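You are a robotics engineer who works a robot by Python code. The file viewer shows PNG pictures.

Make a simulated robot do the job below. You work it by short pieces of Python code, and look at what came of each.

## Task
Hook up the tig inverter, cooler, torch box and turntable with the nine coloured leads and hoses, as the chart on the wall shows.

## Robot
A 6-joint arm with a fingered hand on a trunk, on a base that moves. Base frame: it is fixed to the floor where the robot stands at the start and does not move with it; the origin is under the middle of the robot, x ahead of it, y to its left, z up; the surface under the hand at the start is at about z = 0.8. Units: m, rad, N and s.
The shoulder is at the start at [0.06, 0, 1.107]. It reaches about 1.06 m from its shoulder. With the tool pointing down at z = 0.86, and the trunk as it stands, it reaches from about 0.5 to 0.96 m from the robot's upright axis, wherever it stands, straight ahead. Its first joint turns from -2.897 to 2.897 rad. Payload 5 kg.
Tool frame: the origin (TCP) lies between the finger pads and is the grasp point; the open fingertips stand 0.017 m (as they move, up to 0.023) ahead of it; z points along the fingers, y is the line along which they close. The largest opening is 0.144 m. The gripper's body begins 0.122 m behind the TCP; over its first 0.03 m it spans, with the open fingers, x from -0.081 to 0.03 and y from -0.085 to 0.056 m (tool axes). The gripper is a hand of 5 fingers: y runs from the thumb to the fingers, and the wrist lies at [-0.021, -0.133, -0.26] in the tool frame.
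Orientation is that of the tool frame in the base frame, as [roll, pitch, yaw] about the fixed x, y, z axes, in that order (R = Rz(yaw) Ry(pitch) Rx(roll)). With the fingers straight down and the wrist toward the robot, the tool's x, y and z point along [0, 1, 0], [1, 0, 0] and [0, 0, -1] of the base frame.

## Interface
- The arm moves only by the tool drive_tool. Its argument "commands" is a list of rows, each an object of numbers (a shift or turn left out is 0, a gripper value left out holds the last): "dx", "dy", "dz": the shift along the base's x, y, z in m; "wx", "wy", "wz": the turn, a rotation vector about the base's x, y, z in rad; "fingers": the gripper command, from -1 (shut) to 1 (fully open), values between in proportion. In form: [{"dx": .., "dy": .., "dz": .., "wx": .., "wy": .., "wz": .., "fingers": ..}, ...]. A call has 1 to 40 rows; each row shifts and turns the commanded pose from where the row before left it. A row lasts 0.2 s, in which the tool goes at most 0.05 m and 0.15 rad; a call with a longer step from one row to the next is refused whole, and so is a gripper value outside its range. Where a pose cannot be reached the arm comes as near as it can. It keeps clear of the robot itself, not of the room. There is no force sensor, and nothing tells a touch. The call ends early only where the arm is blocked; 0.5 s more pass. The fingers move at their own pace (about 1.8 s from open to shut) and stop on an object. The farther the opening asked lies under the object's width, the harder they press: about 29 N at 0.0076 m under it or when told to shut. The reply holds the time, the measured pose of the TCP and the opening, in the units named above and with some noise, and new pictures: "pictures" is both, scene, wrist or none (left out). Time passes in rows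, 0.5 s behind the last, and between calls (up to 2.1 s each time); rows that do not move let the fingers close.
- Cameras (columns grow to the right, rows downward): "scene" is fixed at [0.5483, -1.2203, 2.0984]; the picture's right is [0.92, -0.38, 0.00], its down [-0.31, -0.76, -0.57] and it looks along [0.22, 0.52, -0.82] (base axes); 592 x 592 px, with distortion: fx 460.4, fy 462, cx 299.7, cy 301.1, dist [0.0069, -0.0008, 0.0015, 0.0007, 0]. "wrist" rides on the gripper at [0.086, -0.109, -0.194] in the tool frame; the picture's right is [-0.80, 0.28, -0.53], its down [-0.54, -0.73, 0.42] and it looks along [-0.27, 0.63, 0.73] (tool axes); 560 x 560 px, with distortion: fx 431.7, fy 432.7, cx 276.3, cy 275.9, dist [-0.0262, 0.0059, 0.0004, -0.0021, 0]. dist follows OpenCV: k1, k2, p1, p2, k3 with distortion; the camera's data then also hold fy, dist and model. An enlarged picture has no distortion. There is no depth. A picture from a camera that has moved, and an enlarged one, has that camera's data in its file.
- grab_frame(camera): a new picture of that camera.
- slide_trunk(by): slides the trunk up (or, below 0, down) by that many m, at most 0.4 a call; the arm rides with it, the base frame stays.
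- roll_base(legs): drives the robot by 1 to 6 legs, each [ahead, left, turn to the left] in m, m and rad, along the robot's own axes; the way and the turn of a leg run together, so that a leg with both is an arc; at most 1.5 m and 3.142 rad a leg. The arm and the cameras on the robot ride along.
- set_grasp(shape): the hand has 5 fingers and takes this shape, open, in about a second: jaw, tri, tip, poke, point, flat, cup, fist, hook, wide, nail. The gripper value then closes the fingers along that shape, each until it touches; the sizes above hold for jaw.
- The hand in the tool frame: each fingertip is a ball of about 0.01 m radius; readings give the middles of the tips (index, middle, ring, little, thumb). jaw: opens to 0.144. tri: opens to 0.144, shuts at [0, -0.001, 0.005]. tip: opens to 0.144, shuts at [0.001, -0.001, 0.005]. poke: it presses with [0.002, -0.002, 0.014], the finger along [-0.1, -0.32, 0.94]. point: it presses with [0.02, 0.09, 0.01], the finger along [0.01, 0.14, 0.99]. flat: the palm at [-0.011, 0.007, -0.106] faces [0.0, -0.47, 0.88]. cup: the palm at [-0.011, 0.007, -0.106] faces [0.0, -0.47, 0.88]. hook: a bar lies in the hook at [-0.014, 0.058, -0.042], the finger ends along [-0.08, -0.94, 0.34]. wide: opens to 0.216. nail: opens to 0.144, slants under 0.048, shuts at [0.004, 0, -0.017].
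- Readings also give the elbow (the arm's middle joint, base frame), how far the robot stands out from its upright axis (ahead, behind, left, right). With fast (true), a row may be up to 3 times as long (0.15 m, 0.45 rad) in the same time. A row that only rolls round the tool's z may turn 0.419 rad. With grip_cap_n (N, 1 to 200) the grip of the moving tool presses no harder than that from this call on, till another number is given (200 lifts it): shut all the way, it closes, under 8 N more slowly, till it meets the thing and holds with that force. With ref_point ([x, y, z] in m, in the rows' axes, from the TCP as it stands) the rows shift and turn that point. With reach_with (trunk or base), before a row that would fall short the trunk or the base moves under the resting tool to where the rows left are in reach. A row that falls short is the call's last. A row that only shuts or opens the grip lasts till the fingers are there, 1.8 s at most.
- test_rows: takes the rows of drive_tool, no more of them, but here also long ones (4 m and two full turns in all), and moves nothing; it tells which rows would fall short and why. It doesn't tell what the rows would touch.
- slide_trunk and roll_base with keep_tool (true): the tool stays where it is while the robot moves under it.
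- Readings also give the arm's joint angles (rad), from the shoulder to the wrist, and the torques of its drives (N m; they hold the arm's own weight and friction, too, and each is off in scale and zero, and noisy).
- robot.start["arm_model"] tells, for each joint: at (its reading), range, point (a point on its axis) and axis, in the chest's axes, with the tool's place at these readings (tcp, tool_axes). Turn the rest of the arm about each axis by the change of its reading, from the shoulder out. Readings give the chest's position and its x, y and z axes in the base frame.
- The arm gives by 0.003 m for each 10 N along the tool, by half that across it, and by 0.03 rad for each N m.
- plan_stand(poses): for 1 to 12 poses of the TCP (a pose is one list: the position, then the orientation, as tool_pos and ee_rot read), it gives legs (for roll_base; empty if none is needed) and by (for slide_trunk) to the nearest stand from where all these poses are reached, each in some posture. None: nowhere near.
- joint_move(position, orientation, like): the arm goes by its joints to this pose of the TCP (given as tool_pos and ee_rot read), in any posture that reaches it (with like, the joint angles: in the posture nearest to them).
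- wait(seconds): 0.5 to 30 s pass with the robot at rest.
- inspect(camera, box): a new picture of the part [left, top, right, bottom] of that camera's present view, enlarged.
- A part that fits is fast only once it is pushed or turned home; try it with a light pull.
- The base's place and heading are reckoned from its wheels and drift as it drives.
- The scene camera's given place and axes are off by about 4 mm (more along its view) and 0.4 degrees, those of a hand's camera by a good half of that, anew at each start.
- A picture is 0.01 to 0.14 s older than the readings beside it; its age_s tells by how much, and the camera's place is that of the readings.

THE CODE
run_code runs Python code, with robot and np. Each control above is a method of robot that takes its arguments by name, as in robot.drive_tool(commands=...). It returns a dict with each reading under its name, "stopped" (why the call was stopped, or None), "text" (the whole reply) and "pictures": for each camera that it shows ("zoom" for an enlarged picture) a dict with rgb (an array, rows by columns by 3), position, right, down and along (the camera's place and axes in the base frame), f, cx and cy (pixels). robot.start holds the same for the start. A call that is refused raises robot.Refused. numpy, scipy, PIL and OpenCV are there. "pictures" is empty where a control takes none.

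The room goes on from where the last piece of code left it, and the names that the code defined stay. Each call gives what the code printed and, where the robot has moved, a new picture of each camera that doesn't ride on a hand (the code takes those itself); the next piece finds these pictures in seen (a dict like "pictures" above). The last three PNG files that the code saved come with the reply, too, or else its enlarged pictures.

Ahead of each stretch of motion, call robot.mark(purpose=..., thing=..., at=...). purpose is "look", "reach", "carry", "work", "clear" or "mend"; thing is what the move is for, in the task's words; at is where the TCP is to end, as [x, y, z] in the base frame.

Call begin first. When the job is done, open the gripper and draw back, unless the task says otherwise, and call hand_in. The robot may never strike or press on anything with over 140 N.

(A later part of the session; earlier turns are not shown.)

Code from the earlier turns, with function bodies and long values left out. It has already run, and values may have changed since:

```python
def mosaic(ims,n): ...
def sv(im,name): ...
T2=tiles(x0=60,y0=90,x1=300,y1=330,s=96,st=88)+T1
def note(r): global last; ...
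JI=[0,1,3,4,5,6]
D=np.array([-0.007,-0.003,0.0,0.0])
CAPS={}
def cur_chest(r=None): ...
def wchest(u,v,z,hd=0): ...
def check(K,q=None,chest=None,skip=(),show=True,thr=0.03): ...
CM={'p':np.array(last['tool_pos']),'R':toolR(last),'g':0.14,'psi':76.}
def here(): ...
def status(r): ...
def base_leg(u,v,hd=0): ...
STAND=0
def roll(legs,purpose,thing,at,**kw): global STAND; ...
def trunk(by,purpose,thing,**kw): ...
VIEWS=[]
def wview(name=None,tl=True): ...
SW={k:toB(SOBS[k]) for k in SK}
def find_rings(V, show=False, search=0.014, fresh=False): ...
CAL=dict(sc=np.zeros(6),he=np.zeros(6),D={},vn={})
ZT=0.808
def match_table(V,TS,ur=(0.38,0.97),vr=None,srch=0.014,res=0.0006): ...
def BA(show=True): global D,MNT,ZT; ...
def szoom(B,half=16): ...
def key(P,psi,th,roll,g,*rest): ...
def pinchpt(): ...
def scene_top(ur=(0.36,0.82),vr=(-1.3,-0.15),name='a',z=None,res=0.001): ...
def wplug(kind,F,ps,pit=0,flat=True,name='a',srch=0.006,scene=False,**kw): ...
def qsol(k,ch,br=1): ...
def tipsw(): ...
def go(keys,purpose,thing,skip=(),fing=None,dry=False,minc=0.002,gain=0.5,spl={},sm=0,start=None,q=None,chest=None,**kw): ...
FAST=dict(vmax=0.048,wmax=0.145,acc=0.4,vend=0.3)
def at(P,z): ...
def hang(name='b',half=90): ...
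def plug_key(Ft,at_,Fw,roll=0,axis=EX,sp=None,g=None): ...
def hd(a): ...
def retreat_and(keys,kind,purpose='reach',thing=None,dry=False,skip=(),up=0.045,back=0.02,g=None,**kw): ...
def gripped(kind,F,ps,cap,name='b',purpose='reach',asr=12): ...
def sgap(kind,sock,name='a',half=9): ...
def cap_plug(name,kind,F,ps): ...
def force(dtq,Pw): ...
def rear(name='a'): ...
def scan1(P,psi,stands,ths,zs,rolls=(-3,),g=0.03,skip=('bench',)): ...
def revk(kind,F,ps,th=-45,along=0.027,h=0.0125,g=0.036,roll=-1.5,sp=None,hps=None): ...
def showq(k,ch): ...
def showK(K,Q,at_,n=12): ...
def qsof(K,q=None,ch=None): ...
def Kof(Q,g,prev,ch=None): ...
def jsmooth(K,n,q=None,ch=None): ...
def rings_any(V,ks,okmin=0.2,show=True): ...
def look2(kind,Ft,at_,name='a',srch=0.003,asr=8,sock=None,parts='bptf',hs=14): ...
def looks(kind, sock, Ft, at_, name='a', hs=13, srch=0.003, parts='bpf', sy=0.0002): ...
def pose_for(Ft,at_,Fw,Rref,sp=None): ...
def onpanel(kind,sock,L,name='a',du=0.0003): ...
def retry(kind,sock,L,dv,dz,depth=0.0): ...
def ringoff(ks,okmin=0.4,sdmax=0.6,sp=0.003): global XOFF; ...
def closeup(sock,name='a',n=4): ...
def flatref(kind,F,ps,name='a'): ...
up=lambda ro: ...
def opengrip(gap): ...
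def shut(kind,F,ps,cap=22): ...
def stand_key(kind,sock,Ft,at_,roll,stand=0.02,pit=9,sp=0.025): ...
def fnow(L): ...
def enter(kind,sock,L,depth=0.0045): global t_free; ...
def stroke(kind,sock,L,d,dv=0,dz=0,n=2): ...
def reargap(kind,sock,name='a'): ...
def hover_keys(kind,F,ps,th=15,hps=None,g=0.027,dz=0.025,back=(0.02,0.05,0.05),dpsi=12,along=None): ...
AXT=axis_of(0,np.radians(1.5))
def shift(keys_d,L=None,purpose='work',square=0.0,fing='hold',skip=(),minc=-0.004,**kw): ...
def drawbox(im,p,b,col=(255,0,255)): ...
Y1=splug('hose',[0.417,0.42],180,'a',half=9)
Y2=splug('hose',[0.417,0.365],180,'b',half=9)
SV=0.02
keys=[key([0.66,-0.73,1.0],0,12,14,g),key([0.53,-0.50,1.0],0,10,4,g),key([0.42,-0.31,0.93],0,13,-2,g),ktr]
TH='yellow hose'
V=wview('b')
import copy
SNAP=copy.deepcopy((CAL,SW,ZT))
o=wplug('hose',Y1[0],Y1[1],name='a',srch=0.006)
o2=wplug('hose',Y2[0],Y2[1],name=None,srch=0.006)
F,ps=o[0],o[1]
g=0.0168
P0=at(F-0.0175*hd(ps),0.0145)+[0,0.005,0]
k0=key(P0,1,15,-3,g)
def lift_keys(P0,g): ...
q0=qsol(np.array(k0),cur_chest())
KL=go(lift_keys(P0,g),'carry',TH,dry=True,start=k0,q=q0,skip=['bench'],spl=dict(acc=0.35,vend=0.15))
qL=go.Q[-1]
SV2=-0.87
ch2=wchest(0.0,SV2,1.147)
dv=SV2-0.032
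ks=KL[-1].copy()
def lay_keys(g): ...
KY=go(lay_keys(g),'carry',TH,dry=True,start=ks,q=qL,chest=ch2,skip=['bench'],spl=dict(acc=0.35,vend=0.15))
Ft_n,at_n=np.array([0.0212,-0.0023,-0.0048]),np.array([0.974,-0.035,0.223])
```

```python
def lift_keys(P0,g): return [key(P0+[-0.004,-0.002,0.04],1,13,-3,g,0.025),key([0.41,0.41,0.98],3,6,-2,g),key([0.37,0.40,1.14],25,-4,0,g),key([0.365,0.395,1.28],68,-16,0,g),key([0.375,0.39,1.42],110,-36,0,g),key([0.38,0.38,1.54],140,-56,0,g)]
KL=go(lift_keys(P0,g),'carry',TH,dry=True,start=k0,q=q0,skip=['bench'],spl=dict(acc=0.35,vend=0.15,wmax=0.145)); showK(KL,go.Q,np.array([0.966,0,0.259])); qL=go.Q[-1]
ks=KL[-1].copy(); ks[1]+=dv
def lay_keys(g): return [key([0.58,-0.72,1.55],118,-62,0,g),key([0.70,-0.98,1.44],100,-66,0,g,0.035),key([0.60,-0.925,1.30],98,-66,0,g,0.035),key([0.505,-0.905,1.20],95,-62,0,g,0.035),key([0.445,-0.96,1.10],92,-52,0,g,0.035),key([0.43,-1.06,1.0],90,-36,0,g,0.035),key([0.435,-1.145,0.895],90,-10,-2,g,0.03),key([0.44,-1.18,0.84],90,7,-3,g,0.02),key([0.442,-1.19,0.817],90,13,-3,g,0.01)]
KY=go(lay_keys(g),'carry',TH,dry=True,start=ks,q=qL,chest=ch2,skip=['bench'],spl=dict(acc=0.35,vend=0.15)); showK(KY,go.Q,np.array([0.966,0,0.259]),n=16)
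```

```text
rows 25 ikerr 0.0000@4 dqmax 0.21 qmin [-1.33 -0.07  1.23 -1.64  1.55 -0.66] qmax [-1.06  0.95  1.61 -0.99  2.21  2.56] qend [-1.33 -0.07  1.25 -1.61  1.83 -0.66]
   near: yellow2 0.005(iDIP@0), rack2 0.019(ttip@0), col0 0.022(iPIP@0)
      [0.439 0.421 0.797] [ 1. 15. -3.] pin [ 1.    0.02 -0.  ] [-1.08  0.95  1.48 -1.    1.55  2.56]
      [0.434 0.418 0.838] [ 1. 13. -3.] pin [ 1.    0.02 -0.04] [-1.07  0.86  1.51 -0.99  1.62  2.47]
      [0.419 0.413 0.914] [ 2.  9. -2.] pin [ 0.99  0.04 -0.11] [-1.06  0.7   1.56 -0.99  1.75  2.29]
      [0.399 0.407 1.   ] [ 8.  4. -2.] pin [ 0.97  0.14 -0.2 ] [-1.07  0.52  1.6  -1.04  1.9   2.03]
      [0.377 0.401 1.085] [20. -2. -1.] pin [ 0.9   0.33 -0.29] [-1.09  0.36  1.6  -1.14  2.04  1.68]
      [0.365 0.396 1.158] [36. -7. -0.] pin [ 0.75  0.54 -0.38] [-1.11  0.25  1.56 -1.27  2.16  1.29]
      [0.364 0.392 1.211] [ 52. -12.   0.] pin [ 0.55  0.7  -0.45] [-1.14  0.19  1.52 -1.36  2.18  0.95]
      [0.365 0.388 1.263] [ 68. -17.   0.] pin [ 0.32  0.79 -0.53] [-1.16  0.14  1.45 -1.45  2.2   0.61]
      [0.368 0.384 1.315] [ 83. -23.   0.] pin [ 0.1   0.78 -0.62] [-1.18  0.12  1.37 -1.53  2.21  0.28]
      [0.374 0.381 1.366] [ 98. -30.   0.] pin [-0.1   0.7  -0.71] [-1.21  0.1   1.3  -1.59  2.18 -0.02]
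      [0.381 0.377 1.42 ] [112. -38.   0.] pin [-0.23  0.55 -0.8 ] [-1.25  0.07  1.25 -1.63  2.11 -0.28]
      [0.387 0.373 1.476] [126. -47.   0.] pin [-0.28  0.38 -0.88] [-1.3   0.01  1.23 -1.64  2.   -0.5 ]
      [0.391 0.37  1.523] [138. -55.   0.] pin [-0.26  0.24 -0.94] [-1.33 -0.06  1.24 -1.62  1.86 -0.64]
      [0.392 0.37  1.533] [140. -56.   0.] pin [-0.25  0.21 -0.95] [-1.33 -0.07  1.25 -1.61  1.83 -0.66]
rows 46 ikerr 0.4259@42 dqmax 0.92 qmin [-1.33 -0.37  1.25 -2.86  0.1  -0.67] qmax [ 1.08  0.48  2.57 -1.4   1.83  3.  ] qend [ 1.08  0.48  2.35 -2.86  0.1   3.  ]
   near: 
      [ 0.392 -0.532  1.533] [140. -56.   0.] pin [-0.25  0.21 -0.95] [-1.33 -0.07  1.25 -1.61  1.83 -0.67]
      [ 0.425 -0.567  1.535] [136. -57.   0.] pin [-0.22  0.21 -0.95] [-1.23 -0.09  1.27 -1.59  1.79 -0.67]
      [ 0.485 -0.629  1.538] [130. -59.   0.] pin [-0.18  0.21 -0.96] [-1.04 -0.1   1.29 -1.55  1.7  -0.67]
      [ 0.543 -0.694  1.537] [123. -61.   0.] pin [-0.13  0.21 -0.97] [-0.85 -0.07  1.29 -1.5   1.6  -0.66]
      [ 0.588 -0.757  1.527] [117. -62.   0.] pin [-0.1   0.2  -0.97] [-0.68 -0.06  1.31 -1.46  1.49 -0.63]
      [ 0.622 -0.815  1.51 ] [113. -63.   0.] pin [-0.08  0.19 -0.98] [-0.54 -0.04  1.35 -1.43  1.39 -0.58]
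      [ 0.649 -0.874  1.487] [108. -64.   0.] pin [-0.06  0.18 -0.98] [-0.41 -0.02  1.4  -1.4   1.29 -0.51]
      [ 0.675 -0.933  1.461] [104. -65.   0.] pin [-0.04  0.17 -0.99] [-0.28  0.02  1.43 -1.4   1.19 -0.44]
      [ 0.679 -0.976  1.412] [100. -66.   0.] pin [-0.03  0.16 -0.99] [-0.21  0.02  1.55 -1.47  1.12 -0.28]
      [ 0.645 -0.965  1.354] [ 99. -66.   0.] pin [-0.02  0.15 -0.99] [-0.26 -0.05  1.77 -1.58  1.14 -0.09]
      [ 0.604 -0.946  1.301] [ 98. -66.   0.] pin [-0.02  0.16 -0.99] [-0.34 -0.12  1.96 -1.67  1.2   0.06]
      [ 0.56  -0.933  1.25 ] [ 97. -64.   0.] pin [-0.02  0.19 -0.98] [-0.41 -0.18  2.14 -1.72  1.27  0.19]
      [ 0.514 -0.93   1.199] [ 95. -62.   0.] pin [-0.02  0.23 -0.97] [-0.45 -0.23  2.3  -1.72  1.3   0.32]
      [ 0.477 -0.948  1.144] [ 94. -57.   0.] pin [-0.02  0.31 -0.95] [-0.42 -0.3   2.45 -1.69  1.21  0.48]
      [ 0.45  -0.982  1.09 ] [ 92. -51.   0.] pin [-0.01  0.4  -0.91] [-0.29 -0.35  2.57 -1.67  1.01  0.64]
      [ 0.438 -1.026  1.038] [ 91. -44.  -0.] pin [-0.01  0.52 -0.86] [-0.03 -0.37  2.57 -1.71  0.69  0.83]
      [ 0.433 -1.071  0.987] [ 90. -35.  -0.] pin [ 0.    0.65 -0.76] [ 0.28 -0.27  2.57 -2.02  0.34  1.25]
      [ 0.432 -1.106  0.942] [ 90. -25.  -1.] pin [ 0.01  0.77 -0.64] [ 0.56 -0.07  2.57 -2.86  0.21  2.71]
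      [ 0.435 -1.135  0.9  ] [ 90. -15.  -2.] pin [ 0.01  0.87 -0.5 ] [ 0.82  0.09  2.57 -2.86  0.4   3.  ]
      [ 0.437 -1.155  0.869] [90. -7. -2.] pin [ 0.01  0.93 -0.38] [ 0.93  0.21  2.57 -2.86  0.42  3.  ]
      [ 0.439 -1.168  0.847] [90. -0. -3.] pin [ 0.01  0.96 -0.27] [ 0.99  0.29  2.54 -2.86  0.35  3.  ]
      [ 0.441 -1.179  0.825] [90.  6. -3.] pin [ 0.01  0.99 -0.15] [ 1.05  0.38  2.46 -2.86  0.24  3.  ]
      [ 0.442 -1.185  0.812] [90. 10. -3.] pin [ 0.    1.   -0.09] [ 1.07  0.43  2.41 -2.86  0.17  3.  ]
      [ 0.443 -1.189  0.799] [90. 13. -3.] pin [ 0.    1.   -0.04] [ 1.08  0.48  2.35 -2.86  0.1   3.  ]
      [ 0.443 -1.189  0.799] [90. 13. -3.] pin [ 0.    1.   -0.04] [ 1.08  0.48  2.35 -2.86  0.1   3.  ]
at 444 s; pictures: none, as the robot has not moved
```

```python
SV2=-0.84; ch2=wchest(0.0,SV2,1.147); dv=SV2-0.032; ks=KL[-1].copy(); ks[1]+=dv
def lay_keys(g): return [key([0.58,-0.72,1.55],108,-62,0,g),key([0.70,-0.99,1.44],80,-66,0,g,0.035),key([0.60,-0.935,1.30],68,-66,0,g,0.035),key([0.51,-0.915,1.20],58,-62,0,g,0.035),key([0.455,-0.97,1.10],54,-52,0,g,0.035),key([0.44,-1.06,1.0],58,-36,0,g,0.035),key([0.44,-1.145,0.895],68,-10,-2,g,0.03),key([0.44,-1.18,0.84],76,7,-3,g,0.02),key([0.442,-1.19,0.817],78,13,-3,g,0.01)]
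KY=go(lay_keys(g),'carry',TH,dry=True,start=ks,q=qL,chest=ch2,skip=['bench'],spl=dict(acc=0.35,vend=0.15)); showK(KY,go.Q,np.array([0.966,0,0.259]),n=22)
for s_,ros in (('i_purge',(23,)),('u_purge',(12,20))):
  for ro in ros:
    k=np.array(plug_key(Ft_n,at_n,SW[s_]+[0.01,0,0],ro,axis=AXT)[:7]); print(s_,ro,end=' '); check([k],q=qsol(k,ch2),chest=ch2)
scan1([0.445,-1.18,0.8145],-100,[(0.0,SV2,0)],(15,),(1.147,)); scan1([0.66,-0.96,0.8145],-30,[(0.0,SV2,0)],(15,),(1.147,))
```

```text
rows 48 ikerr 0.3706@48 dqmax 0.62 qmin [-1.33 -0.09  1.21 -2.86  0.16 -0.67] qmax [ 1.09  0.51  2.49 -1.54  1.88  3.  ] qend [ 1.09  0.51  2.32 -2.86  0.16  3.  ]
   near: 
      [ 0.392 -0.502  1.533] [140. -56.   0.] pin [-0.25  0.21 -0.95] [-1.33 -0.07  1.25 -1.61  1.83 -0.67]
      [ 0.422 -0.539  1.534] [135. -57.   0.] pin [-0.22  0.22 -0.95] [-1.24 -0.08  1.27 -1.62  1.82 -0.67]
      [ 0.477 -0.605  1.538] [126. -59.   0.] pin [-0.17  0.23 -0.96] [-1.06 -0.08  1.27 -1.62  1.79 -0.67]
      [ 0.53  -0.672  1.538] [117. -60.   0.] pin [-0.11  0.23 -0.97] [-0.87 -0.04  1.25 -1.61  1.74 -0.67]
      [ 0.576 -0.741  1.53 ] [108. -62.   0.] pin [-0.07  0.22 -0.97] [-0.69  0.01  1.23 -1.6   1.68 -0.64]
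      [ 0.608 -0.8    1.515] [102. -63.   0.] pin [-0.04  0.21 -0.98] [-0.56  0.05  1.23 -1.6   1.63 -0.6 ]
      [ 0.636 -0.859  1.495] [ 95. -64.   0.] pin [-0.02  0.19 -0.98] [-0.43  0.1   1.23 -1.59  1.58 -0.54]
      [ 0.661 -0.919  1.471] [ 89. -65.   0.] pin [ 0.    0.18 -0.98] [-0.31  0.17  1.22 -1.6   1.54 -0.48]
      [ 0.677 -0.974  1.436] [ 82. -66.   0.] pin [ 0.02  0.16 -0.99] [-0.21  0.25  1.21 -1.64  1.54 -0.4 ]
      [ 0.653 -0.983  1.376] [ 75. -66.   0.] pin [ 0.04  0.15 -0.99] [-0.22  0.25  1.37 -1.73  1.62 -0.25]
      [ 0.614 -0.963  1.324] [ 70. -66.   0.] pin [ 0.05  0.15 -0.99] [-0.27  0.21  1.54 -1.79  1.73 -0.12]
      [ 0.571 -0.947  1.272] [ 66. -65.   0.] pin [ 0.07  0.16 -0.98] [-0.31  0.19  1.69 -1.8   1.82  0.  ]
      [ 0.526 -0.937  1.221] [ 61. -63.   0.] pin [ 0.1   0.18 -0.98] [-0.34  0.16  1.83 -1.77  1.88  0.14]
      [ 0.487 -0.946  1.166] [ 57. -59.   0.] pin [ 0.15  0.23 -0.96] [-0.33  0.12  1.98 -1.69  1.82  0.33]
      [ 0.458 -0.974  1.111] [ 55. -54.   0.] pin [ 0.21  0.3  -0.93] [-0.26  0.07  2.15 -1.6   1.63  0.55]
      [ 0.442 -1.013  1.057] [ 55. -47.   0.] pin [ 0.27  0.39 -0.88] [-0.13  0.02  2.3  -1.54  1.35  0.77]
      [ 0.436 -1.056  1.004] [ 58. -38.  -0.] pin [ 0.32  0.51 -0.8 ] [ 0.06 -0.    2.41 -1.56  0.99  0.99]
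      [ 0.435 -1.093  0.957] [ 61. -29.  -1.] pin [ 0.36  0.63 -0.69] [ 0.29  0.02  2.48 -1.72  0.62  1.27]
      [ 0.436 -1.122  0.918] [ 64. -19.  -1.] pin [ 0.37  0.74 -0.57] [ 0.52  0.1   2.49 -2.25  0.31  1.84]
      [ 0.438 -1.146  0.883] [ 68. -11.  -2.] pin [ 0.35  0.83 -0.43] [ 0.73  0.22  2.44 -2.86  0.27  3.  ]
      [ 0.439 -1.16   0.861] [71. -5. -2.] pin [ 0.33  0.88 -0.34] [ 0.85  0.3   2.44 -2.86  0.32  3.  ]
      [ 0.44  -1.171  0.841] [73.  1. -3.] pin [ 0.29  0.93 -0.24] [ 0.95  0.37  2.42 -2.86  0.31  3.  ]
      [ 0.441 -1.181  0.822] [76.  7. -3.] pin [ 0.25  0.96 -0.14] [ 1.03  0.43  2.39 -2.86  0.26  3.  ]
      [ 0.442 -1.185  0.811] [77. 10. -3.] pin [ 0.23  0.97 -0.09] [ 1.06  0.46  2.36 -2.86  0.22  3.  ]
      [ 0.443 -1.189  0.799] [78. 13. -3.] pin [ 0.21  0.98 -0.04] [ 1.09  0.51  2.32 -2.86  0.16  3.  ]
      [ 0.443 -1.189  0.799] [78. 13. -3.] pin [ 0.21  0.98 -0.04] [ 1.09  0.51  2.32 -2.86  0.16  3.  ]
i_purge 23 rows 0 ikerr 0.0000@0 dqmax 0.00 qmin [ 0.04  0.84  1.4  -0.6   0.86  1.72] qmax [ 0.04  0.84  1.4  -0.6   0.86  1.72] qend [ 0.04  0.84  1.4  -0.6   0.86  1.72]
   near: inv -0.001(ttip@0), F3 0.014(cam@0), F4 0.018(cam@0), P_i_gas 0.025(tIP@0)
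u_purge 12 rows 0 ikerr 0.0000@0 dqmax 0.00 qmin [ 0.4   1.01  1.12 -0.74  0.84  1.43] qmax [ 0.4   1.01  1.12 -0.74  0.84  1.43] qend [ 0.4   1.01  1.12 -0.74  0.84  1.43]
   near: turn -0.001(ttip@0), pipe 0.014(cam@0)
u_purge 20 rows 0 ikerr 0.0000@0 dqmax 0.00 qmin [ 0.45  1.05  1.02 -0.52  0.91  1.19] qmax [ 0.45  1.05  1.02 -0.52  0.91  1.19] qend [ 0.45  1.05  1.02 -0.52  0.91  1.19]
   near: turn -0.001(ttip@0), pipe 0.015(cam@0)
   (0.0, -0.84) 1.147 psi -100 th 15 ro -3 [ 0.47  0.96  1.47 -0.9   1.64  2.65] m0.35 s0.10 gcollar 0.107(tPP)
   (0.0, -0.84) 1.147 psi -30 th 15 ro -3 [-0.08  0.93  1.51 -1.17  1.31  2.42] m0.58 s0.10 inv 0.010(cam)
at 444 s; pictures: none, as the robot has not moved
```

```python
for SV2,zc in ((-0.80,1.0),(-0.78,0.97)):
    print('=====',SV2,zc); ch2=wchest(0.0,SV2,1.147); ch3=wchest(0.0,SV2,zc); dv=SV2-0.032; ks=KL[-1].copy(); ks[1]+=dv; dz=1.147-zc
    KX=go([key([0.58,-0.70,1.56],110,-62,0,g),key([0.68,-0.98,1.405+dz],82,-66,0,g)],'carry',TH,dry=True,start=ks,q=qL,chest=ch2,skip=['bench'],spl=dict(acc=0.35,vend=0.15)); kx=KX[-1].copy(); kx[2]-=dz
    KY=go(lay_keys(g)[2:],'carry',TH,dry=True,start=kx,q=go.Q[-1],chest=ch3,skip=['bench'],spl=dict(acc=0.35,vend=0.15)); showK(KY,go.Q,np.array([0.966,0,0.259]),n=10)
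    for s_,ro in (('i_purge',23),('u_purge',15)):
        k=np.array(plug_key(Ft_n,at_n,SW[s_]+[0.008,0,0],ro,axis=AXT)[:7]); print(s_,ro,end=' '); check([k],q=qsol(k,ch3),chest=ch3)
    scan1([0.445,-1.16,0.8145],-105,[(0.0,SV2,0)],(15,),(zc,)); scan1([0.66,-0.96,0.8145],-30,[(0.0,SV2,0)],(15,),(zc,))
```

```text
===== -0.8 1.0
rows 16 ikerr 0.0000@13 dqmax 0.10 qmin [-1.33 -0.1   0.76 -1.61  1.57 -0.79] qmax [-0.1   0.37  1.28 -1.52  1.83 -0.67] qend [-0.1   0.37  0.76 -1.54  1.59 -0.79]
   near: 
rows 32 ikerr 0.0000@21 dqmax 0.54 qmin [-0.26 -0.24  0.76 -1.84  0.28 -1.87] qmax [1.1  0.41 2.31 0.9  1.97 0.43] qend [ 1.1   0.41  1.97  0.85  0.89 -1.87]
   near: 
      [ 0.678 -0.997  1.401] [ 82. -66.   0.] pin [ 0.02  0.15 -0.99] [-0.1   0.37  0.76 -1.54  1.59 -0.79]
      [ 0.63  -0.971  1.342] [ 74. -66.   0.] pin [ 0.04  0.15 -0.99] [-0.17  0.24  1.1  -1.71  1.71 -0.56]
      [ 0.567 -0.945  1.266] [ 65. -65.   0.] pin [ 0.07  0.16 -0.98] [-0.24  0.13  1.41 -1.83  1.9  -0.37]
      [ 0.501 -0.939  1.189] [ 58. -61.   0.] pin [ 0.13  0.21 -0.97] [-0.26  0.02  1.69 -1.8   1.96 -0.15]
      [ 0.456 -0.977  1.106] [ 55. -53.   0.] pin [ 0.21  0.31 -0.93] [-0.15 -0.11  1.97 -1.62  1.73  0.14]
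      [ 0.438 -1.038  1.027] [ 57. -42.  -0.] pin [ 0.3   0.45 -0.84] [ 0.09 -0.22  2.18 -1.39  1.26  0.38]
      [ 0.435 -1.095  0.955] [ 61. -28.  -1.] pin [ 0.36  0.63 -0.68] [ 0.42 -0.23  2.3  -1.07  0.67  0.4 ]
      [ 0.437 -1.136  0.897] [ 66. -14.  -2.] pin [ 0.36  0.79 -0.49] [ 0.73 -0.11  2.3  -0.06  0.28 -0.48]
      [ 0.439 -1.16   0.86 ] [71. -4. -2.] pin [ 0.33  0.89 -0.33] [ 0.91  0.05  2.22  0.81  0.43 -1.49]
      [ 0.44  -1.176  0.831] [75.  4. -3.] pin [ 0.27  0.95 -0.18] [ 1.02  0.22  2.11  0.9   0.68 -1.77]
      [ 0.442 -1.185  0.811] [77. 10. -3.] pin [ 0.23  0.97 -0.09] [ 1.07  0.34  2.02  0.87  0.82 -1.84]
      [ 0.443 -1.189  0.799] [78. 13. -3.] pin [ 0.21  0.98 -0.04] [ 1.1   0.41  1.97  0.85  0.89 -1.87]
i_purge 23 rows 0 ikerr 0.0000@0 dqmax 0.00 qmin [ 0.1   0.65  1.34 -0.6   1.13  1.46] qmax [ 0.1   0.65  1.34 -0.6   1.13  1.46] qend [ 0.1   0.65  1.34 -0.6   1.13  1.46]
   near: inv 0.001(ttip@0), F3 0.014(cam@0), F4 0.019(cam@0), P_i_gas 0.025(tIP@0)
u_purge 15 rows 0 ikerr 0.0000@0 dqmax 0.00 qmin [ 0.47  0.91  0.91 -0.64  1.16  1.05] qmax [ 0.47  0.91  0.91 -0.64  1.16  1.05] qend [ 0.47  0.91  0.91 -0.64  1.16  1.05]
   near: turn 0.001(ttip@0), pipe 0.016(cam@0)
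   (0.0, -0.8) 1.0 psi -105 th 15 ro -3 [ 0.52  0.75  1.42 -1.03  1.99  2.42] m0.59 s0.09 gcollar 0.107(tPP)
   (0.0, -0.8) 1.0 psi -30 th 15 ro -3 [-0.02  0.66  1.56 -1.19  1.47  2.16] m0.85 s0.10 inv 0.010(cam)
===== -0.78 0.97
rows 17 ikerr 0.0000@13 dqmax 0.14 qmin [-1.33 -0.12  0.5  -1.61  1.56 -0.96] qmax [-0.06  0.48  1.3  -1.49  1.83 -0.67] qend [-0.06  0.48  0.5  -1.51  1.65 -0.96]
   near: 
rows 32 ikerr 0.0000@4 dqmax 0.42 qmin [-0.22 -0.25  0.5  -1.83  0.37 -1.79] qmax [1.11 0.48 2.24 0.77 1.95 0.3 ] qend [ 1.11  0.4   1.89  0.75  0.95 -1.79]
   near: 
      [ 0.678 -0.997  1.401] [ 82. -66.   0.] pin [ 0.02  0.15 -0.99] [-0.06  0.48  0.5  -1.51  1.65 -0.96]
      [ 0.63  -0.971  1.342] [ 74. -66.   0.] pin [ 0.04  0.15 -0.99] [-0.13  0.27  0.98 -1.69  1.71 -0.66]
      [ 0.567 -0.945  1.266] [ 65. -65.   0.] pin [ 0.07  0.16 -0.98] [-0.2   0.14  1.33 -1.82  1.88 -0.44]
      [ 0.501 -0.939  1.189] [ 58. -61.   0.] pin [ 0.13  0.21 -0.97] [-0.22  0.    1.64 -1.8   1.95 -0.22]
      [ 0.456 -0.977  1.106] [ 55. -53.   0.] pin [ 0.21  0.31 -0.93] [-0.1  -0.13  1.91 -1.61  1.72  0.06]
      [ 0.438 -1.038  1.027] [ 57. -42.  -0.] pin [ 0.3   0.45 -0.84] [ 0.14 -0.24  2.12 -1.36  1.25  0.27]
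      [ 0.435 -1.095  0.955] [ 61. -28.  -1.] pin [ 0.36  0.63 -0.68] [ 0.47 -0.24  2.23 -0.97  0.69  0.23]
      [ 0.437 -1.136  0.897] [ 66. -14.  -2.] pin [ 0.36  0.79 -0.49] [ 0.77 -0.12  2.22 -0.    0.37 -0.61]
      [ 0.439 -1.16   0.86 ] [71. -4. -2.] pin [ 0.33  0.89 -0.33] [ 0.94  0.05  2.14  0.66  0.52 -1.39]
      [ 0.44  -1.176  0.831] [75.  4. -3.] pin [ 0.27  0.95 -0.18] [ 1.05  0.21  2.03  0.77  0.75 -1.68]
      [ 0.442 -1.185  0.811] [77. 10. -3.] pin [ 0.23  0.97 -0.09] [ 1.09  0.33  1.94  0.76  0.89 -1.76]
      [ 0.443 -1.189  0.799] [78. 13. -3.] pin [ 0.21  0.98 -0.04] [ 1.11  0.4   1.89  0.75  0.95 -1.79]
i_purge 23 rows 0 ikerr 0.0000@0 dqmax 0.00 qmin [ 0.13  0.63  1.3  -0.6   1.19  1.38] qmax [ 0.13  0.63  1.3  -0.6   1.19  1.38] qend [ 0.13  0.63  1.3  -0.6   1.19  1.38]
   near: inv 0.001(ttip@0), F3 0.014(cam@0), F4 0.019(cam@0), P_i_gas 0.025(tIP@0)
u_purge 15 rows 0 ikerr 0.0000@0 dqmax 0.00 qmin [ 0.5   0.94  0.79 -0.64  1.26  0.96] qmax [ 0.5   0.94  0.79 -0.64  1.26  0.96] qend [ 0.5   0.94  0.79 -0.64  1.26  0.96]
   near: turn 0.001(ttip@0), pipe 0.016(cam@0)
   (0.0, -0.78) 0.97 psi -105 th 15 ro -3 [ 0.55  0.73  1.36 -1.1   2.08  2.32] m0.68 s0.08 gcollar 0.107(tPP)
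   (0.0, -0.78) 0.97 psi -30 th 15 ro -3 [ 0.02  0.62  1.55 -1.2   1.49  2.09] m0.92 s0.10 inv 0.010(cam)
at 444 s; pictures: none, as the robot has not moved
```

```python
g=0.024; lf=np.array([0,1.0,0]); Pp=at(F-0.0175*hd(ps),0.0145)
keys=[key(Pp+0.003*lf+[-0.008,0,0.034],1,15,-3,g,0.02),key(Pp+0.003*lf+[0,0,0.012],1,15,-3,g,0.008),key(Pp+0.0055*lf,1,15,-3,g,0.005)]
t0=np.array(last['joint torques'])[JI]
go(keys,'reach',TH,skip=['bench'],minc=-0.002,gain=0.3,spl=dict(acc=0.3,vend=0.1)); tipsw(); print('   touch',force(np.array(last['joint torques'])[JI]-t0,pinchpt())[0])
Ft,at_=gripped('hose',F+0.0055*lf,ps,25)
```

```text
rows 9 ikerr 0.0000@0 dqmax 0.04 qmin [-1.14  0.8   1.48 -1.    1.55  2.51] qmax [-1.08  0.95  1.55 -1.    1.69  2.56] qend [-1.08  0.95  1.48 -1.    1.55  2.56]
   near: yellow2 0.002(iDIP@9), rack2 0.019(ttip@8), col0 0.021(iDIP@9)
t 446.9 stopped None tcp [0.4396 0.4193 0.7947] ang [ 0.9 15.  -2.9] gap 0.0261 q [-1.08  0.95  1.49 -0.99  1.55  2.56] tq [  0.48 -29.18  -9.98  -1.28   1.09  -0.03] chest [0.    0.032 1.146]
   err mm [ 0.4 -1.8 -1.9] deg [ 0.14  0.03 -0.06]
   tips world [array([0.4401, 0.3966, 0.8125]), array([0.4371, 0.4439, 0.8113])] [0.0044, 0.0235, -0.0161] [0.0025, -0.0238, -0.0178]
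   touch [-0.4  0.3  0.2]
t 448.5 stopped None tcp [0.4387 0.4194 0.7955] ang [ 0.9 15.  -2.9] gap 0.0077 q [-1.08  0.94  1.49 -0.99  1.55  2.56] tq [  0.35 -29.33  -9.93  -1.16   1.17  -0.1 ] chest [0.    0.032 1.146]
   tips [0.0064, 0.0129, -0.016] [0.0042, -0.0163, -0.0188]
   tips world [array([0.441 , 0.4074, 0.8132]), array([0.4377, 0.4366, 0.8139])] [0.0064, 0.0129, -0.016] [0.0042, -0.0163, -0.0188]
plug face [0.4195 0.4207 0.8085] psi 184.0 pitch -0.0 n [26] inl 0.77 sd mm [0.09 0.17 0.19] [0.3 0.2]
   in tool: face [-0.0144 -0.0003 -0.0175] axis [-0.965  0.054 -0.255] pinch pt [-0.0012 -0.0012  0.0044] along 0.0168 tool [0.438  0.42   0.7953]
at 448 s; pictures: scene, b.png
```

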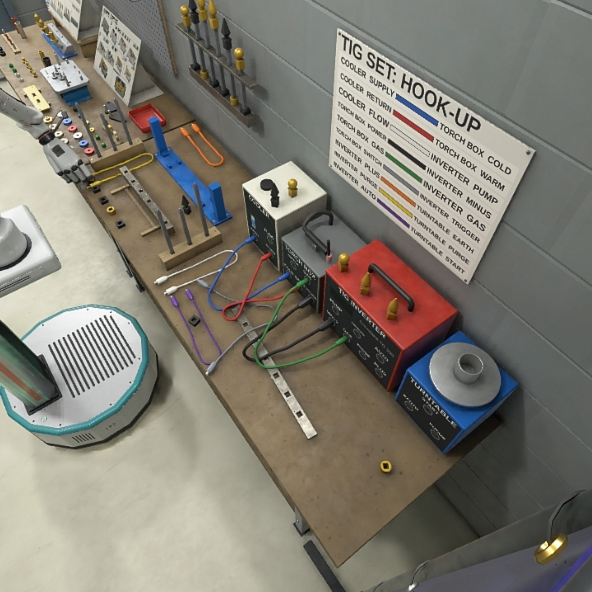

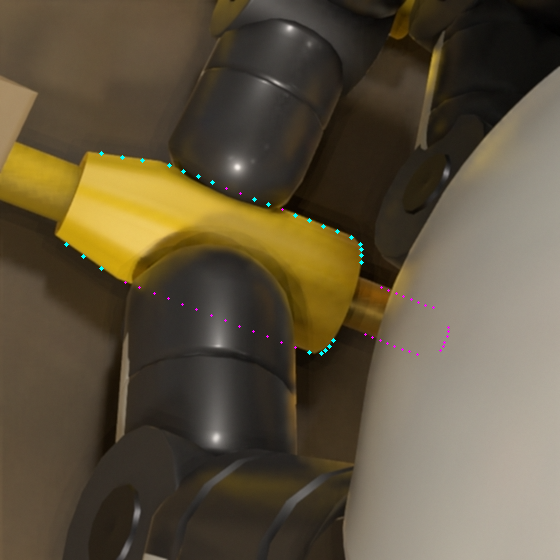

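```python
g=CM['g']; P0=pinchpt(); LK=lift_keys(P0,g)
go(LK[:3],'carry',TH,fing='hold',skip=['bench'],spl=dict(acc=0.35,vend=0.2,wmax=0.145)); tipsw()
a=szoom([0.5,0.38,0.95],75); V=wview(tl=False); VIEWS.pop(); sv(mosaic([a['rgb'],V['w']['rgb']],2),'a')
```

```text
rows 10 ikerr 0.0000@0 dqmax 0.17 qmin [-1.1   0.31  1.48 -1.2   1.55  1.51] qmax [-1.06  0.95  1.6  -0.99  2.14  2.56] qend [-1.1   0.31  1.58 -1.2   2.14  1.51]
   near: yellow2 0.004(iDIP@0), rack2 0.019(ttip@0), col0 0.022(iPIP@0)
t 451.0 stopped None tcp [0.3657 0.3973 1.123 ] ang [24.8 -4.2  0.4] gap 0.0071 q [-1.1   0.3   1.58 -1.19  2.13  1.51] tq [  0.2  -23.07 -14.54  -1.95   0.07   0.07] chest [0.    0.031 1.146]
   err mm [-0.4 -0.9  0.3] deg [ 0.26  0.32 -0.18]
   tips world [array([0.3785, 0.3891, 1.1378]), array([0.3636, 0.4131, 1.1409])] [0.007, 0.0127, -0.0154] [0.0034, -0.0154, -0.0181]
at 451 s; pictures: scene, a.png
```

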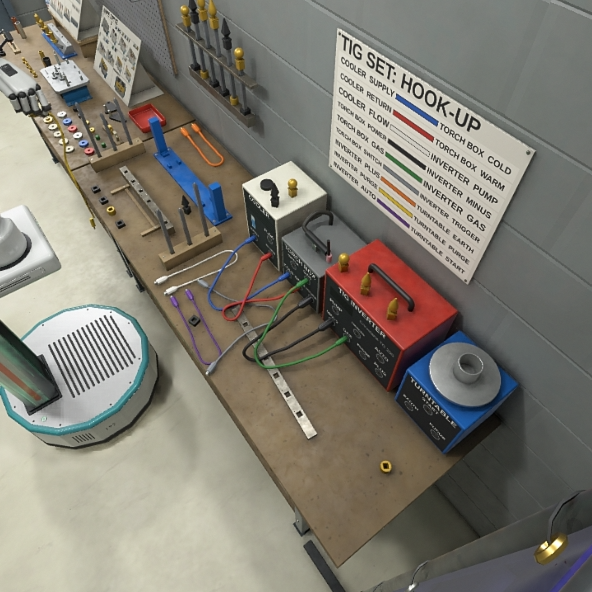

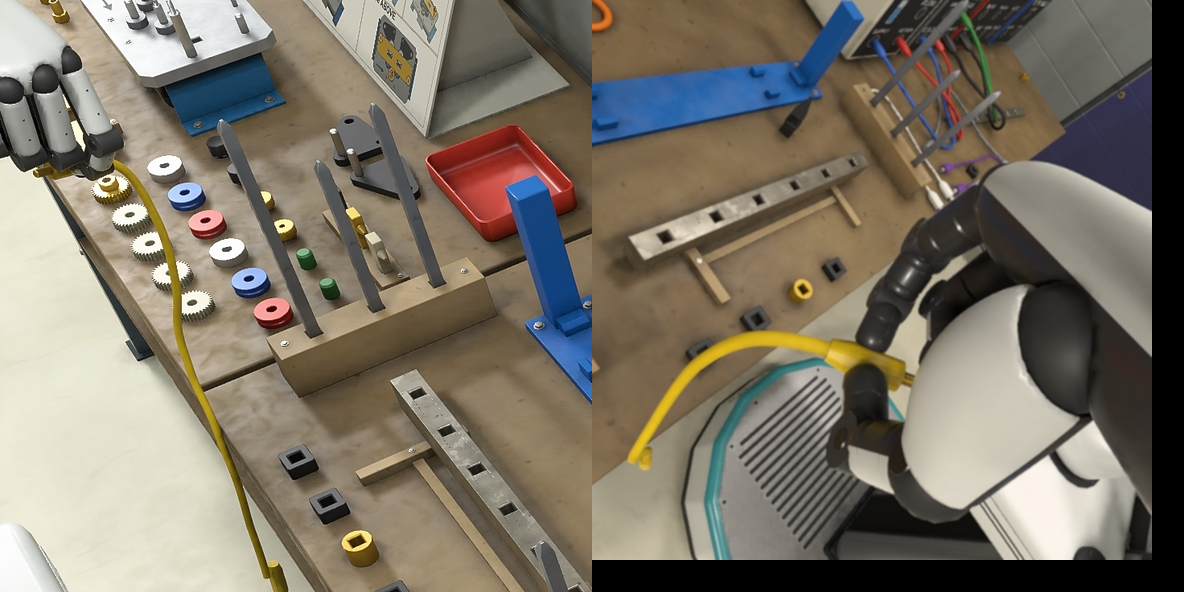

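```python
CAPS.pop('yellow2')
LK2=[key([0.345,0.395,1.28],68,-16,0,g),key([0.345,0.39,1.42],110,-36,0,g),key([0.37,0.38,1.55],140,-56,0,g)]
SV2=-0.785; zc=0.98; dz=1.147-zc
go(LK2,'carry',TH,fing='hold',spl=dict(acc=0.35,vend=0.2,wmax=0.145)); tipsw(); assert last['finger_gap']>0.004
a1=hang(None if 0 else 'a',110)
dv=SV2-0.032; roll([base_leg(0.0,SV2-0.010,0)],'carry',TH,np.array(here()[:3])+[0,dv,0]); D[1]+=0.0
assert last['finger_gap']>0.004
go([key([0.56,-0.68,1.585],110,-62,0,g),key([0.675,-0.985,1.445+dz],82,-66,0,g)],'carry',TH,fing='hold',spl=dict(acc=0.25,vend=0.1)); tipsw()
a2=hang('b',130)
```

```text
rows 18 ikerr 0.0000@15 dqmax 0.16 qmin [-1.36 -0.06  1.2  -1.69  1.88 -0.7 ] qmax [-1.1   0.3   1.58 -1.19  2.26  1.51] qend [-1.36 -0.06  1.21 -1.65  1.88 -0.7 ]
   near: 
t 458.4 stopped None tcp [0.3834 0.3696 1.5415] ang [139.8 -56.   -0.1] gap 0.0068 q [-1.35 -0.06  1.21 -1.65  1.87 -0.7 ] tq [  0.28 -15.34 -14.87  -3.04  -2.68   0.21] chest [-0.001  0.031  1.147]
   err mm [ 0.9  0.1 -1.1] deg [ 0.1  -0.06 -0.22]
   tips world [array([0.3786, 0.3892, 1.546 ]), array([0.3582, 0.3699, 1.546 ])] [0.0054, 0.0119, -0.016] [0.0071, -0.016, -0.0186]
t 463.2 stopped None tcp [ 0.3821 -0.4559  1.5424] ang [140.2 -55.7  -0.1] gap 0.0069 q [-1.35 -0.06  1.21 -1.63  1.87 -0.7 ] tq [ -0.33 -14.52 -15.6   -3.1   -2.44   0.12] chest [-0.003 -0.794  1.147]
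[0.1809, -0.7828, 0.24]
rows 18 ikerr 0.0180@18 dqmax 0.31 qmin [-1.35 -0.08  0.04 -1.64  1.67 -1.25] qmax [-0.08  0.7   1.22 -1.53  1.86 -0.7 ] qend [-0.08  0.7   0.04 -1.57  1.84 -1.24]
   near: 
Traceback (most recent call last):
  File "code224", line 8, in <module>
    go([key([0.56,-0.68,1.585],110,-62,0,g),key([0.675,-0.985,1.445+dz],82,-66,0,g)],'carry',TH,fing='hold',spl=dict(acc=0.25,vend=0.1)); tipsw()
    ~~^^^^^^^^^^^^^^^^^^^^^^^^^^^^^^^^^^^^^^^^^^^^^^^^^^^^^^^^^^^^^^^^^^^^^^^^^^^^^^^^^^^^^^^^^^^^^^^^^^^^^^^^^^^^^^^^^^^^^^^^^^^^^^^^^^
  File "code61", line 18, in go
    if E.max()>0.001 or bad: raise RuntimeError('check failed %s'%bad)
                             ^^^^^^^^^^^^^^^^^^^^^^^^^^^^^^^^^^^^^^^^^
RuntimeError: check failed []
at 463 s; pictures: scene, a.png
```

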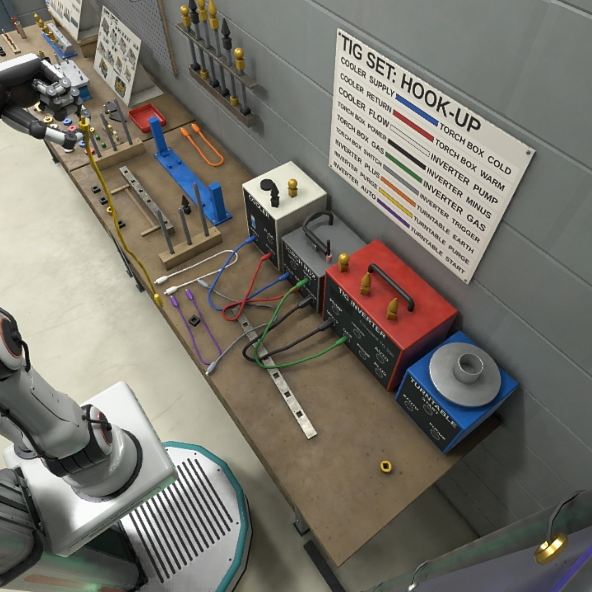

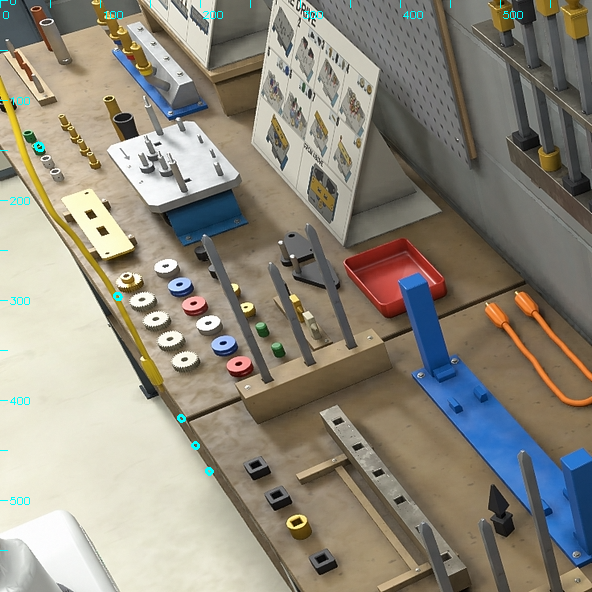

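```python
D[1]=D[1]-0.009; CAL['D'][STAND]=D.copy(); status(last)
ch3=wchest(-0.003,-0.785,zc)
top=[key([0.54,-0.68,1.585],125,-62,0,g),key([0.665,-0.985,1.44+dz],112,-68,0,g)]
KX=go(top,'carry',TH,fing='hold',spl=dict(acc=0.25,vend=0.1),dry=True); kx=KX[-1].copy(); kx[2]-=dz
LY=[key([0.60,-0.94,1.31],88,-64,0,g,0.035),key([0.515,-0.92,1.20],66,-54,0,g,0.035),key([0.47,-0.975,1.10],56,-38,0,g,0.035),key([0.455,-1.06,1.0],56,-20,0,g,0.035),key([0.45,-1.145,0.895],63,-1,-2,g,0.03),key([0.447,-1.18,0.84],70,10,-3,g,0.02),key([0.447,-1.19,0.817],72,14,-3,g,0.01)]
KY=go(LY,'carry',TH,dry=True,start=kx,q=go.Q[-1],chest=ch3,skip=['bench'],spl=dict(acc=0.35,vend=0.15)); showK(KY,go.Q,np.array([0.966,0,0.259]),n=16)
```

```text
t 463.2 stopped None tcp [ 0.3821 -0.4469  1.5424] ang [140.2 -55.7  -0.1] gap 0.0069 q [-1.35 -0.06  1.21 -1.63  1.87 -0.7 ] tq [ -0.33 -14.52 -15.6   -3.1   -2.44   0.12] chest [-0.003 -0.785  1.147]
rows 18 ikerr 0.0000@14 dqmax 0.11 qmin [-1.35 -0.21  1.04 -1.63  1.01 -1.15] qmax [ 0.12  0.06  1.33 -0.76  1.86 -0.7 ] qend [ 0.12  0.06  1.04 -0.76  1.01 -1.15]
   near: 
rows 28 ikerr 0.0000@6 dqmax 0.39 qmin [-0.19 -0.26  1.04 -1.6   0.44 -1.74] qmax [1.09 0.38 2.19 0.86 1.68 0.24] qend [ 1.09  0.38  1.95  0.85  0.85 -1.74]
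   near: 
      [ 0.672 -1.001  1.436] [112. -68.   0.] pin [-0.05  0.11 -0.99] [ 0.12  0.06  1.04 -0.76  1.01 -1.15]
      [ 0.664 -0.997  1.422] [109. -68.   0.] pin [-0.04  0.12 -0.99] [ 0.09  0.03  1.1  -0.86  1.02 -1.04]
      [ 0.65  -0.988  1.397] [105. -67.   0.] pin [-0.04  0.14 -0.99] [ 0.03 -0.01  1.21 -1.03  1.06 -0.87]
      [ 0.634 -0.978  1.367] [ 99. -66.   0.] pin [-0.03  0.16 -0.99] [-0.03 -0.03  1.31 -1.2   1.13 -0.71]
      [ 0.617 -0.969  1.338] [ 94. -65.   0.] pin [-0.01  0.18 -0.98] [-0.08 -0.05  1.39 -1.34  1.23 -0.58]
      [ 0.599 -0.96   1.31 ] [ 89. -63.   0.] pin [ 0.    0.2  -0.98] [-0.13 -0.05  1.45 -1.45  1.34 -0.48]
      [ 0.58  -0.953  1.282] [ 83. -62.   0.] pin [ 0.03  0.23 -0.97] [-0.16 -0.06  1.51 -1.52  1.45 -0.39]
      [ 0.559 -0.947  1.255] [ 78. -60.   0.] pin [ 0.05  0.26 -0.96] [-0.18 -0.07  1.56 -1.57  1.55 -0.32]
      [ 0.537 -0.942  1.228] [ 73. -57.   0.] pin [ 0.09  0.29 -0.95] [-0.19 -0.08  1.62 -1.6   1.63 -0.25]
      [ 0.518 -0.942  1.199] [ 68. -54.   0.] pin [ 0.13  0.33 -0.93] [-0.19 -0.09  1.68 -1.59  1.68 -0.17]
      [ 0.5   -0.948  1.17 ] [ 64. -50.   0.] pin [ 0.18  0.38 -0.91] [-0.16 -0.12  1.74 -1.55  1.68 -0.08]
      [ 0.486 -0.96   1.141] [ 61. -46.   0.] pin [ 0.23  0.42 -0.88] [-0.11 -0.15  1.81 -1.47  1.62  0.01]
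      [ 0.474 -0.975  1.112] [ 59. -42.   0.] pin [ 0.29  0.47 -0.83] [-0.04 -0.18  1.89 -1.39  1.52  0.1 ]
      [ 0.465 -0.993  1.083] [ 57. -37.   0.] pin [ 0.34  0.52 -0.79] [ 0.04 -0.22  1.96 -1.29  1.4   0.17]
      [ 0.459 -1.012  1.055] [ 56. -32.   0.] pin [ 0.38  0.56 -0.73] [ 0.14 -0.24  2.02 -1.18  1.25  0.22]
      [ 0.455 -1.033  1.028] [ 56. -27.  -0.] pin [ 0.41  0.61 -0.68] [ 0.25 -0.26  2.08 -1.05  1.08  0.24]
      [ 0.453 -1.055  1.   ] [ 56. -23.  -0.] pin [ 0.44  0.66 -0.61] [ 0.37 -0.25  2.12 -0.91  0.9   0.22]
      [ 0.451 -1.074  0.975] [ 57. -18.  -0.] pin [ 0.46  0.7  -0.55] [ 0.48 -0.24  2.16 -0.74  0.74  0.14]
      [ 0.45  -1.092  0.951] [ 58. -14.  -1.] pin [ 0.46  0.74 -0.49] [ 0.58 -0.2   2.18 -0.52  0.6  -0.  ]
      [ 0.45  -1.11   0.928] [ 60. -10.  -1.] pin [ 0.46  0.78 -0.42] [ 0.69 -0.15  2.19 -0.22  0.49 -0.26]
      [ 0.449 -1.128  0.904] [61. -6. -2.] pin [ 0.46  0.82 -0.35] [ 0.78 -0.08  2.19  0.15  0.44 -0.64]
      [ 0.449 -1.144  0.881] [63. -2. -2.] pin [ 0.44  0.85 -0.29] [ 0.87 -0.    2.16  0.5   0.46 -1.02]
      [ 0.449 -1.155  0.866] [65.  1. -2.] pin [ 0.42  0.87 -0.24] [ 0.92  0.06  2.14  0.67  0.52 -1.25]
      [ 0.449 -1.163  0.851] [66.  4. -2.] pin [ 0.4   0.9  -0.19] [ 0.97  0.13  2.11  0.77  0.59 -1.42]
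      [ 0.448 -1.172  0.837] [68.  7. -3.] pin [ 0.38  0.92 -0.14] [ 1.01  0.2   2.07  0.83  0.66 -1.55]
      [ 0.448 -1.179  0.824] [70. 10. -3.] pin [ 0.35  0.93 -0.09] [ 1.05  0.26  2.03  0.85  0.74 -1.64]
      [ 0.448 -1.183  0.816] [71. 11. -3.] pin [ 0.34  0.94 -0.07] [ 1.06  0.3   2.    0.86  0.78 -1.68]
      [ 0.448 -1.186  0.807] [71. 13. -3.] pin [ 0.32  0.95 -0.04] [ 1.08  0.34  1.98  0.86  0.81 -1.71]
      [ 0.448 -1.189  0.799] [72. 14. -3.] pin [ 0.31  0.95 -0.02] [ 1.09  0.38  1.95  0.85  0.85 -1.74]
      [ 0.448 -1.189  0.799] [72. 14. -3.] pin [ 0.31  0.95 -0.02] [ 1.09  0.38  1.95  0.85  0.85 -1.74]
at 463 s; pictures: none, as the robot has not moved
```

```python
go(top,'carry',TH,fing='hold',spl=dict(acc=0.25,vend=0.1))
trunk(-dz,'carry',TH); assert last['finger_gap']>0.004
a2=hang('b',130)
go(LY[:4],'carry',TH,fing='hold',skip=['bench'],spl=dict(acc=0.35,vend=0.2)); tipsw()
T=scene_top((0.3,0.9),(-1.35,-0.55),'a')
```

```text
rows 18 ikerr 0.0000@14 dqmax 0.11 qmin [-1.35 -0.21  1.04 -1.63  1.01 -1.15] qmax [ 0.12  0.06  1.33 -0.76  1.86 -0.7 ] qend [ 0.12  0.06  1.04 -0.76  1.01 -1.15]
   near: 
t 470.3 stopped None tcp [ 0.6717 -1.0029  1.6037] ang [111.8 -67.8  -0.1] gap 0.0069 q [ 0.12  0.06  1.03 -0.76  1.02 -1.15] tq [  0.55 -19.11 -16.99  -1.05  -3.04   0.16] chest [-0.002 -0.788  1.148]
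   err mm [ 0.2 -1.7  0.5] deg [ 0.22  0.03 -0.21]
t 472.9 stopped None tcp [ 0.6713 -1.0036  1.438 ] ang [111.7 -67.8  -0. ] gap 0.0069 q [ 0.12  0.05  1.04 -0.76  1.01 -1.14] tq [ -0.34 -18.99 -17.22  -1.12  -2.87   0.22] chest [-0.002 -0.787  0.981]
rows 18 ikerr 0.0000@6 dqmax 0.17 qmin [-0.2  -0.26  1.03 -1.6   0.82 -1.15] qmax [ 0.43  0.06  2.15 -0.77  1.69  0.24] qend [ 0.43 -0.25  2.15 -0.82  0.82  0.2 ]
   near: 
t 477.6 stopped None tcp [ 0.4476 -1.0685  0.9835] ang [ 56.2 -20.1   0.1] gap 0.0072 q [ 0.43 -0.24  2.15 -0.82  0.81  0.2 ] tq [  0.16 -14.15 -17.79  -1.27  -1.61   0.06] chest [-0.002 -0.788  0.981]
   err mm [-2.5 -1.2 -1. ] deg [-0.01  0.18  0.2 ]
   tips world [array([ 0.4634, -1.0663,  0.9966]), array([ 0.4398, -1.0525,  0.9993])] [0.0054, 0.0119, -0.016] [0.003, -0.0154, -0.0179]
at 478 s; pictures: scene, b.png, a.png
```

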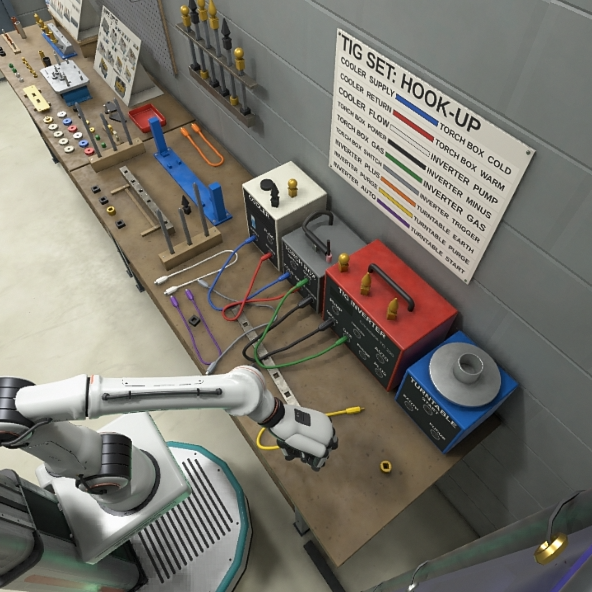

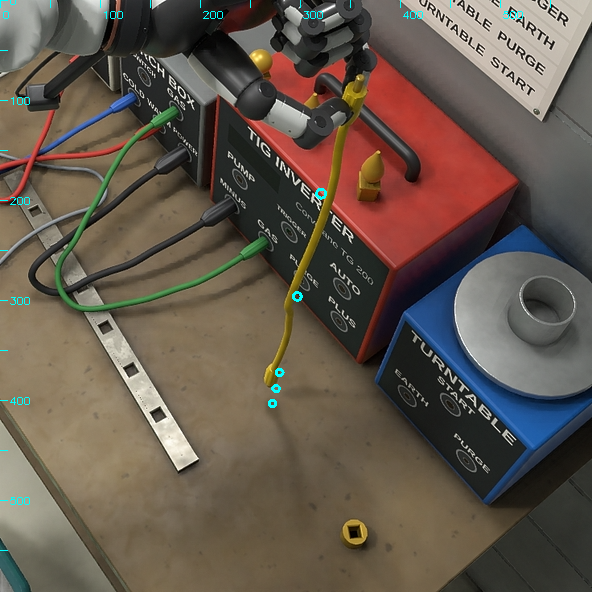

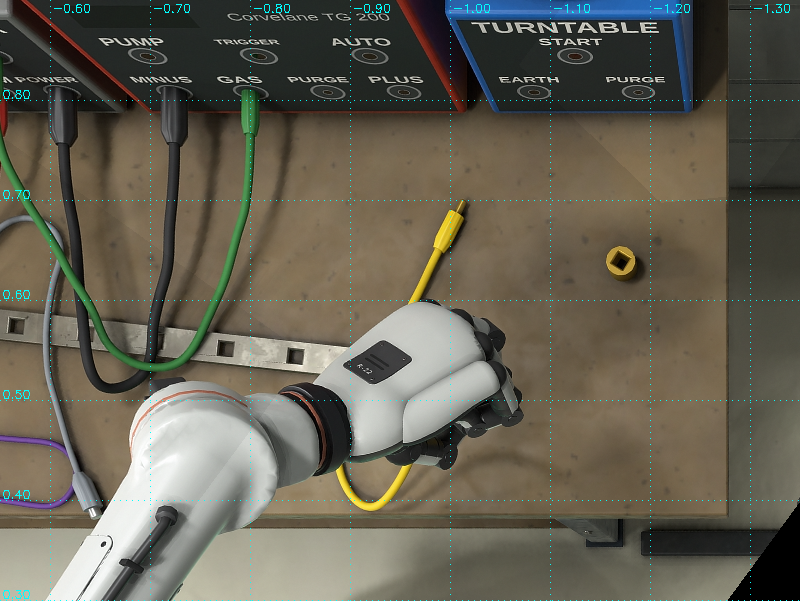

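```python
LY2=[key([0.475,-1.135,0.905],68,-2,-2,g,0.03),key([0.485,-1.172,0.842],84,10,-3,g,0.02),key([0.487,-1.182,0.8155],90,14,-3,g,0.009)]
K=go(LY2,'carry',TH,fing='hold',skip=['bench'],spl=dict(acc=0.35,vend=0.12),dry=True); showK(K,go.Q,np.array([0.966,0,0.259]),n=8)
go(LY2,'carry',TH,fing='hold',skip=['bench'],spl=dict(acc=0.35,vend=0.12)); tipsw()
T=scene_top((0.3,0.9),(-1.35,-0.55),'a')
V=wview('b'); print(list(find_rings(V,fresh=True))); match_table(V,T2,srch=0.014,vr=(-1.28,-0.8))
```

```text
rows 16 ikerr 0.0000@8 dqmax 0.40 qmin [ 0.43 -0.25  1.73 -0.82  0.47 -1.86] qmax [1.03 0.52 2.18 0.74 1.09 0.19] qend [ 1.03  0.52  1.73  0.65  1.09 -1.86]
   near: 
      [ 0.449 -1.068  0.984] [ 56. -20.   0.] pin [ 0.46  0.68 -0.57] [ 0.43 -0.25  2.15 -0.82  0.81  0.19]
      [ 0.458 -1.093  0.95 ] [ 60. -14.  -1.] pin [ 0.44  0.76 -0.48] [ 0.58 -0.19  2.18 -0.46  0.58 -0.07]
      [ 0.469 -1.124  0.906] [66. -5. -2.] pin [ 0.39  0.85 -0.35] [ 0.76 -0.05  2.15  0.25  0.47 -0.79]
      [ 0.476 -1.143  0.877] [71.  0. -2.] pin [ 0.32  0.91 -0.26] [ 0.87  0.08  2.09  0.62  0.57 -1.29]
      [ 0.48  -1.156  0.855] [76.  4. -3.] pin [ 0.24  0.95 -0.19] [ 0.93  0.2   2.01  0.73  0.71 -1.55]
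      [ 0.484 -1.167  0.834] [82.  8. -3.] pin [ 0.15  0.98 -0.12] [ 0.98  0.32  1.91  0.73  0.86 -1.7 ]
      [ 0.486 -1.173  0.819] [85. 11. -3.] pin [ 0.09  0.99 -0.07] [ 1.01  0.41  1.84  0.71  0.96 -1.78]
      [ 0.487 -1.177  0.808] [88. 12. -3.] pin [ 0.04  1.   -0.05] [ 1.02  0.47  1.79  0.68  1.03 -1.82]
      [ 0.488 -1.181  0.798] [90. 14. -3.] pin [ 0.    1.   -0.02] [ 1.03  0.52  1.73  0.65  1.09 -1.86]
      [ 0.488 -1.181  0.798] [90. 14. -3.] pin [ 0.    1.   -0.02] [ 1.03  0.52  1.73  0.65  1.09 -1.86]
rows 16 ikerr 0.0000@8 dqmax 0.40 qmin [ 0.43 -0.25  1.73 -0.82  0.47 -1.86] qmax [1.03 0.52 2.18 0.74 1.09 0.19] qend [ 1.03  0.52  1.73  0.65  1.09 -1.86]
   near: 
t 481.3 stopped None tcp [ 0.4881 -1.1812  0.7961] ang [90.1 13.9 -3.4] gap 0.0072 q [ 1.03  0.53  1.73  0.66  1.09 -1.87] tq [  0.39 -26.41 -13.25   1.73   0.73  -0.09] chest [-0.003 -0.789  0.983]
   err mm [ 0.2 -0.6 -1.6] deg [-0.05 -0.37  0.07]
   tips world [array([ 0.499 , -1.1798,  0.8136]), array([ 0.4717, -1.1827,  0.8133])] [0.0054, 0.0119, -0.016] [0.003, -0.0154, -0.0179]
['u_earth', 'u_purge']
matches 18 18 median [ 4.4 -1.7]
at 481 s; pictures: scene, a.png, b.png
```

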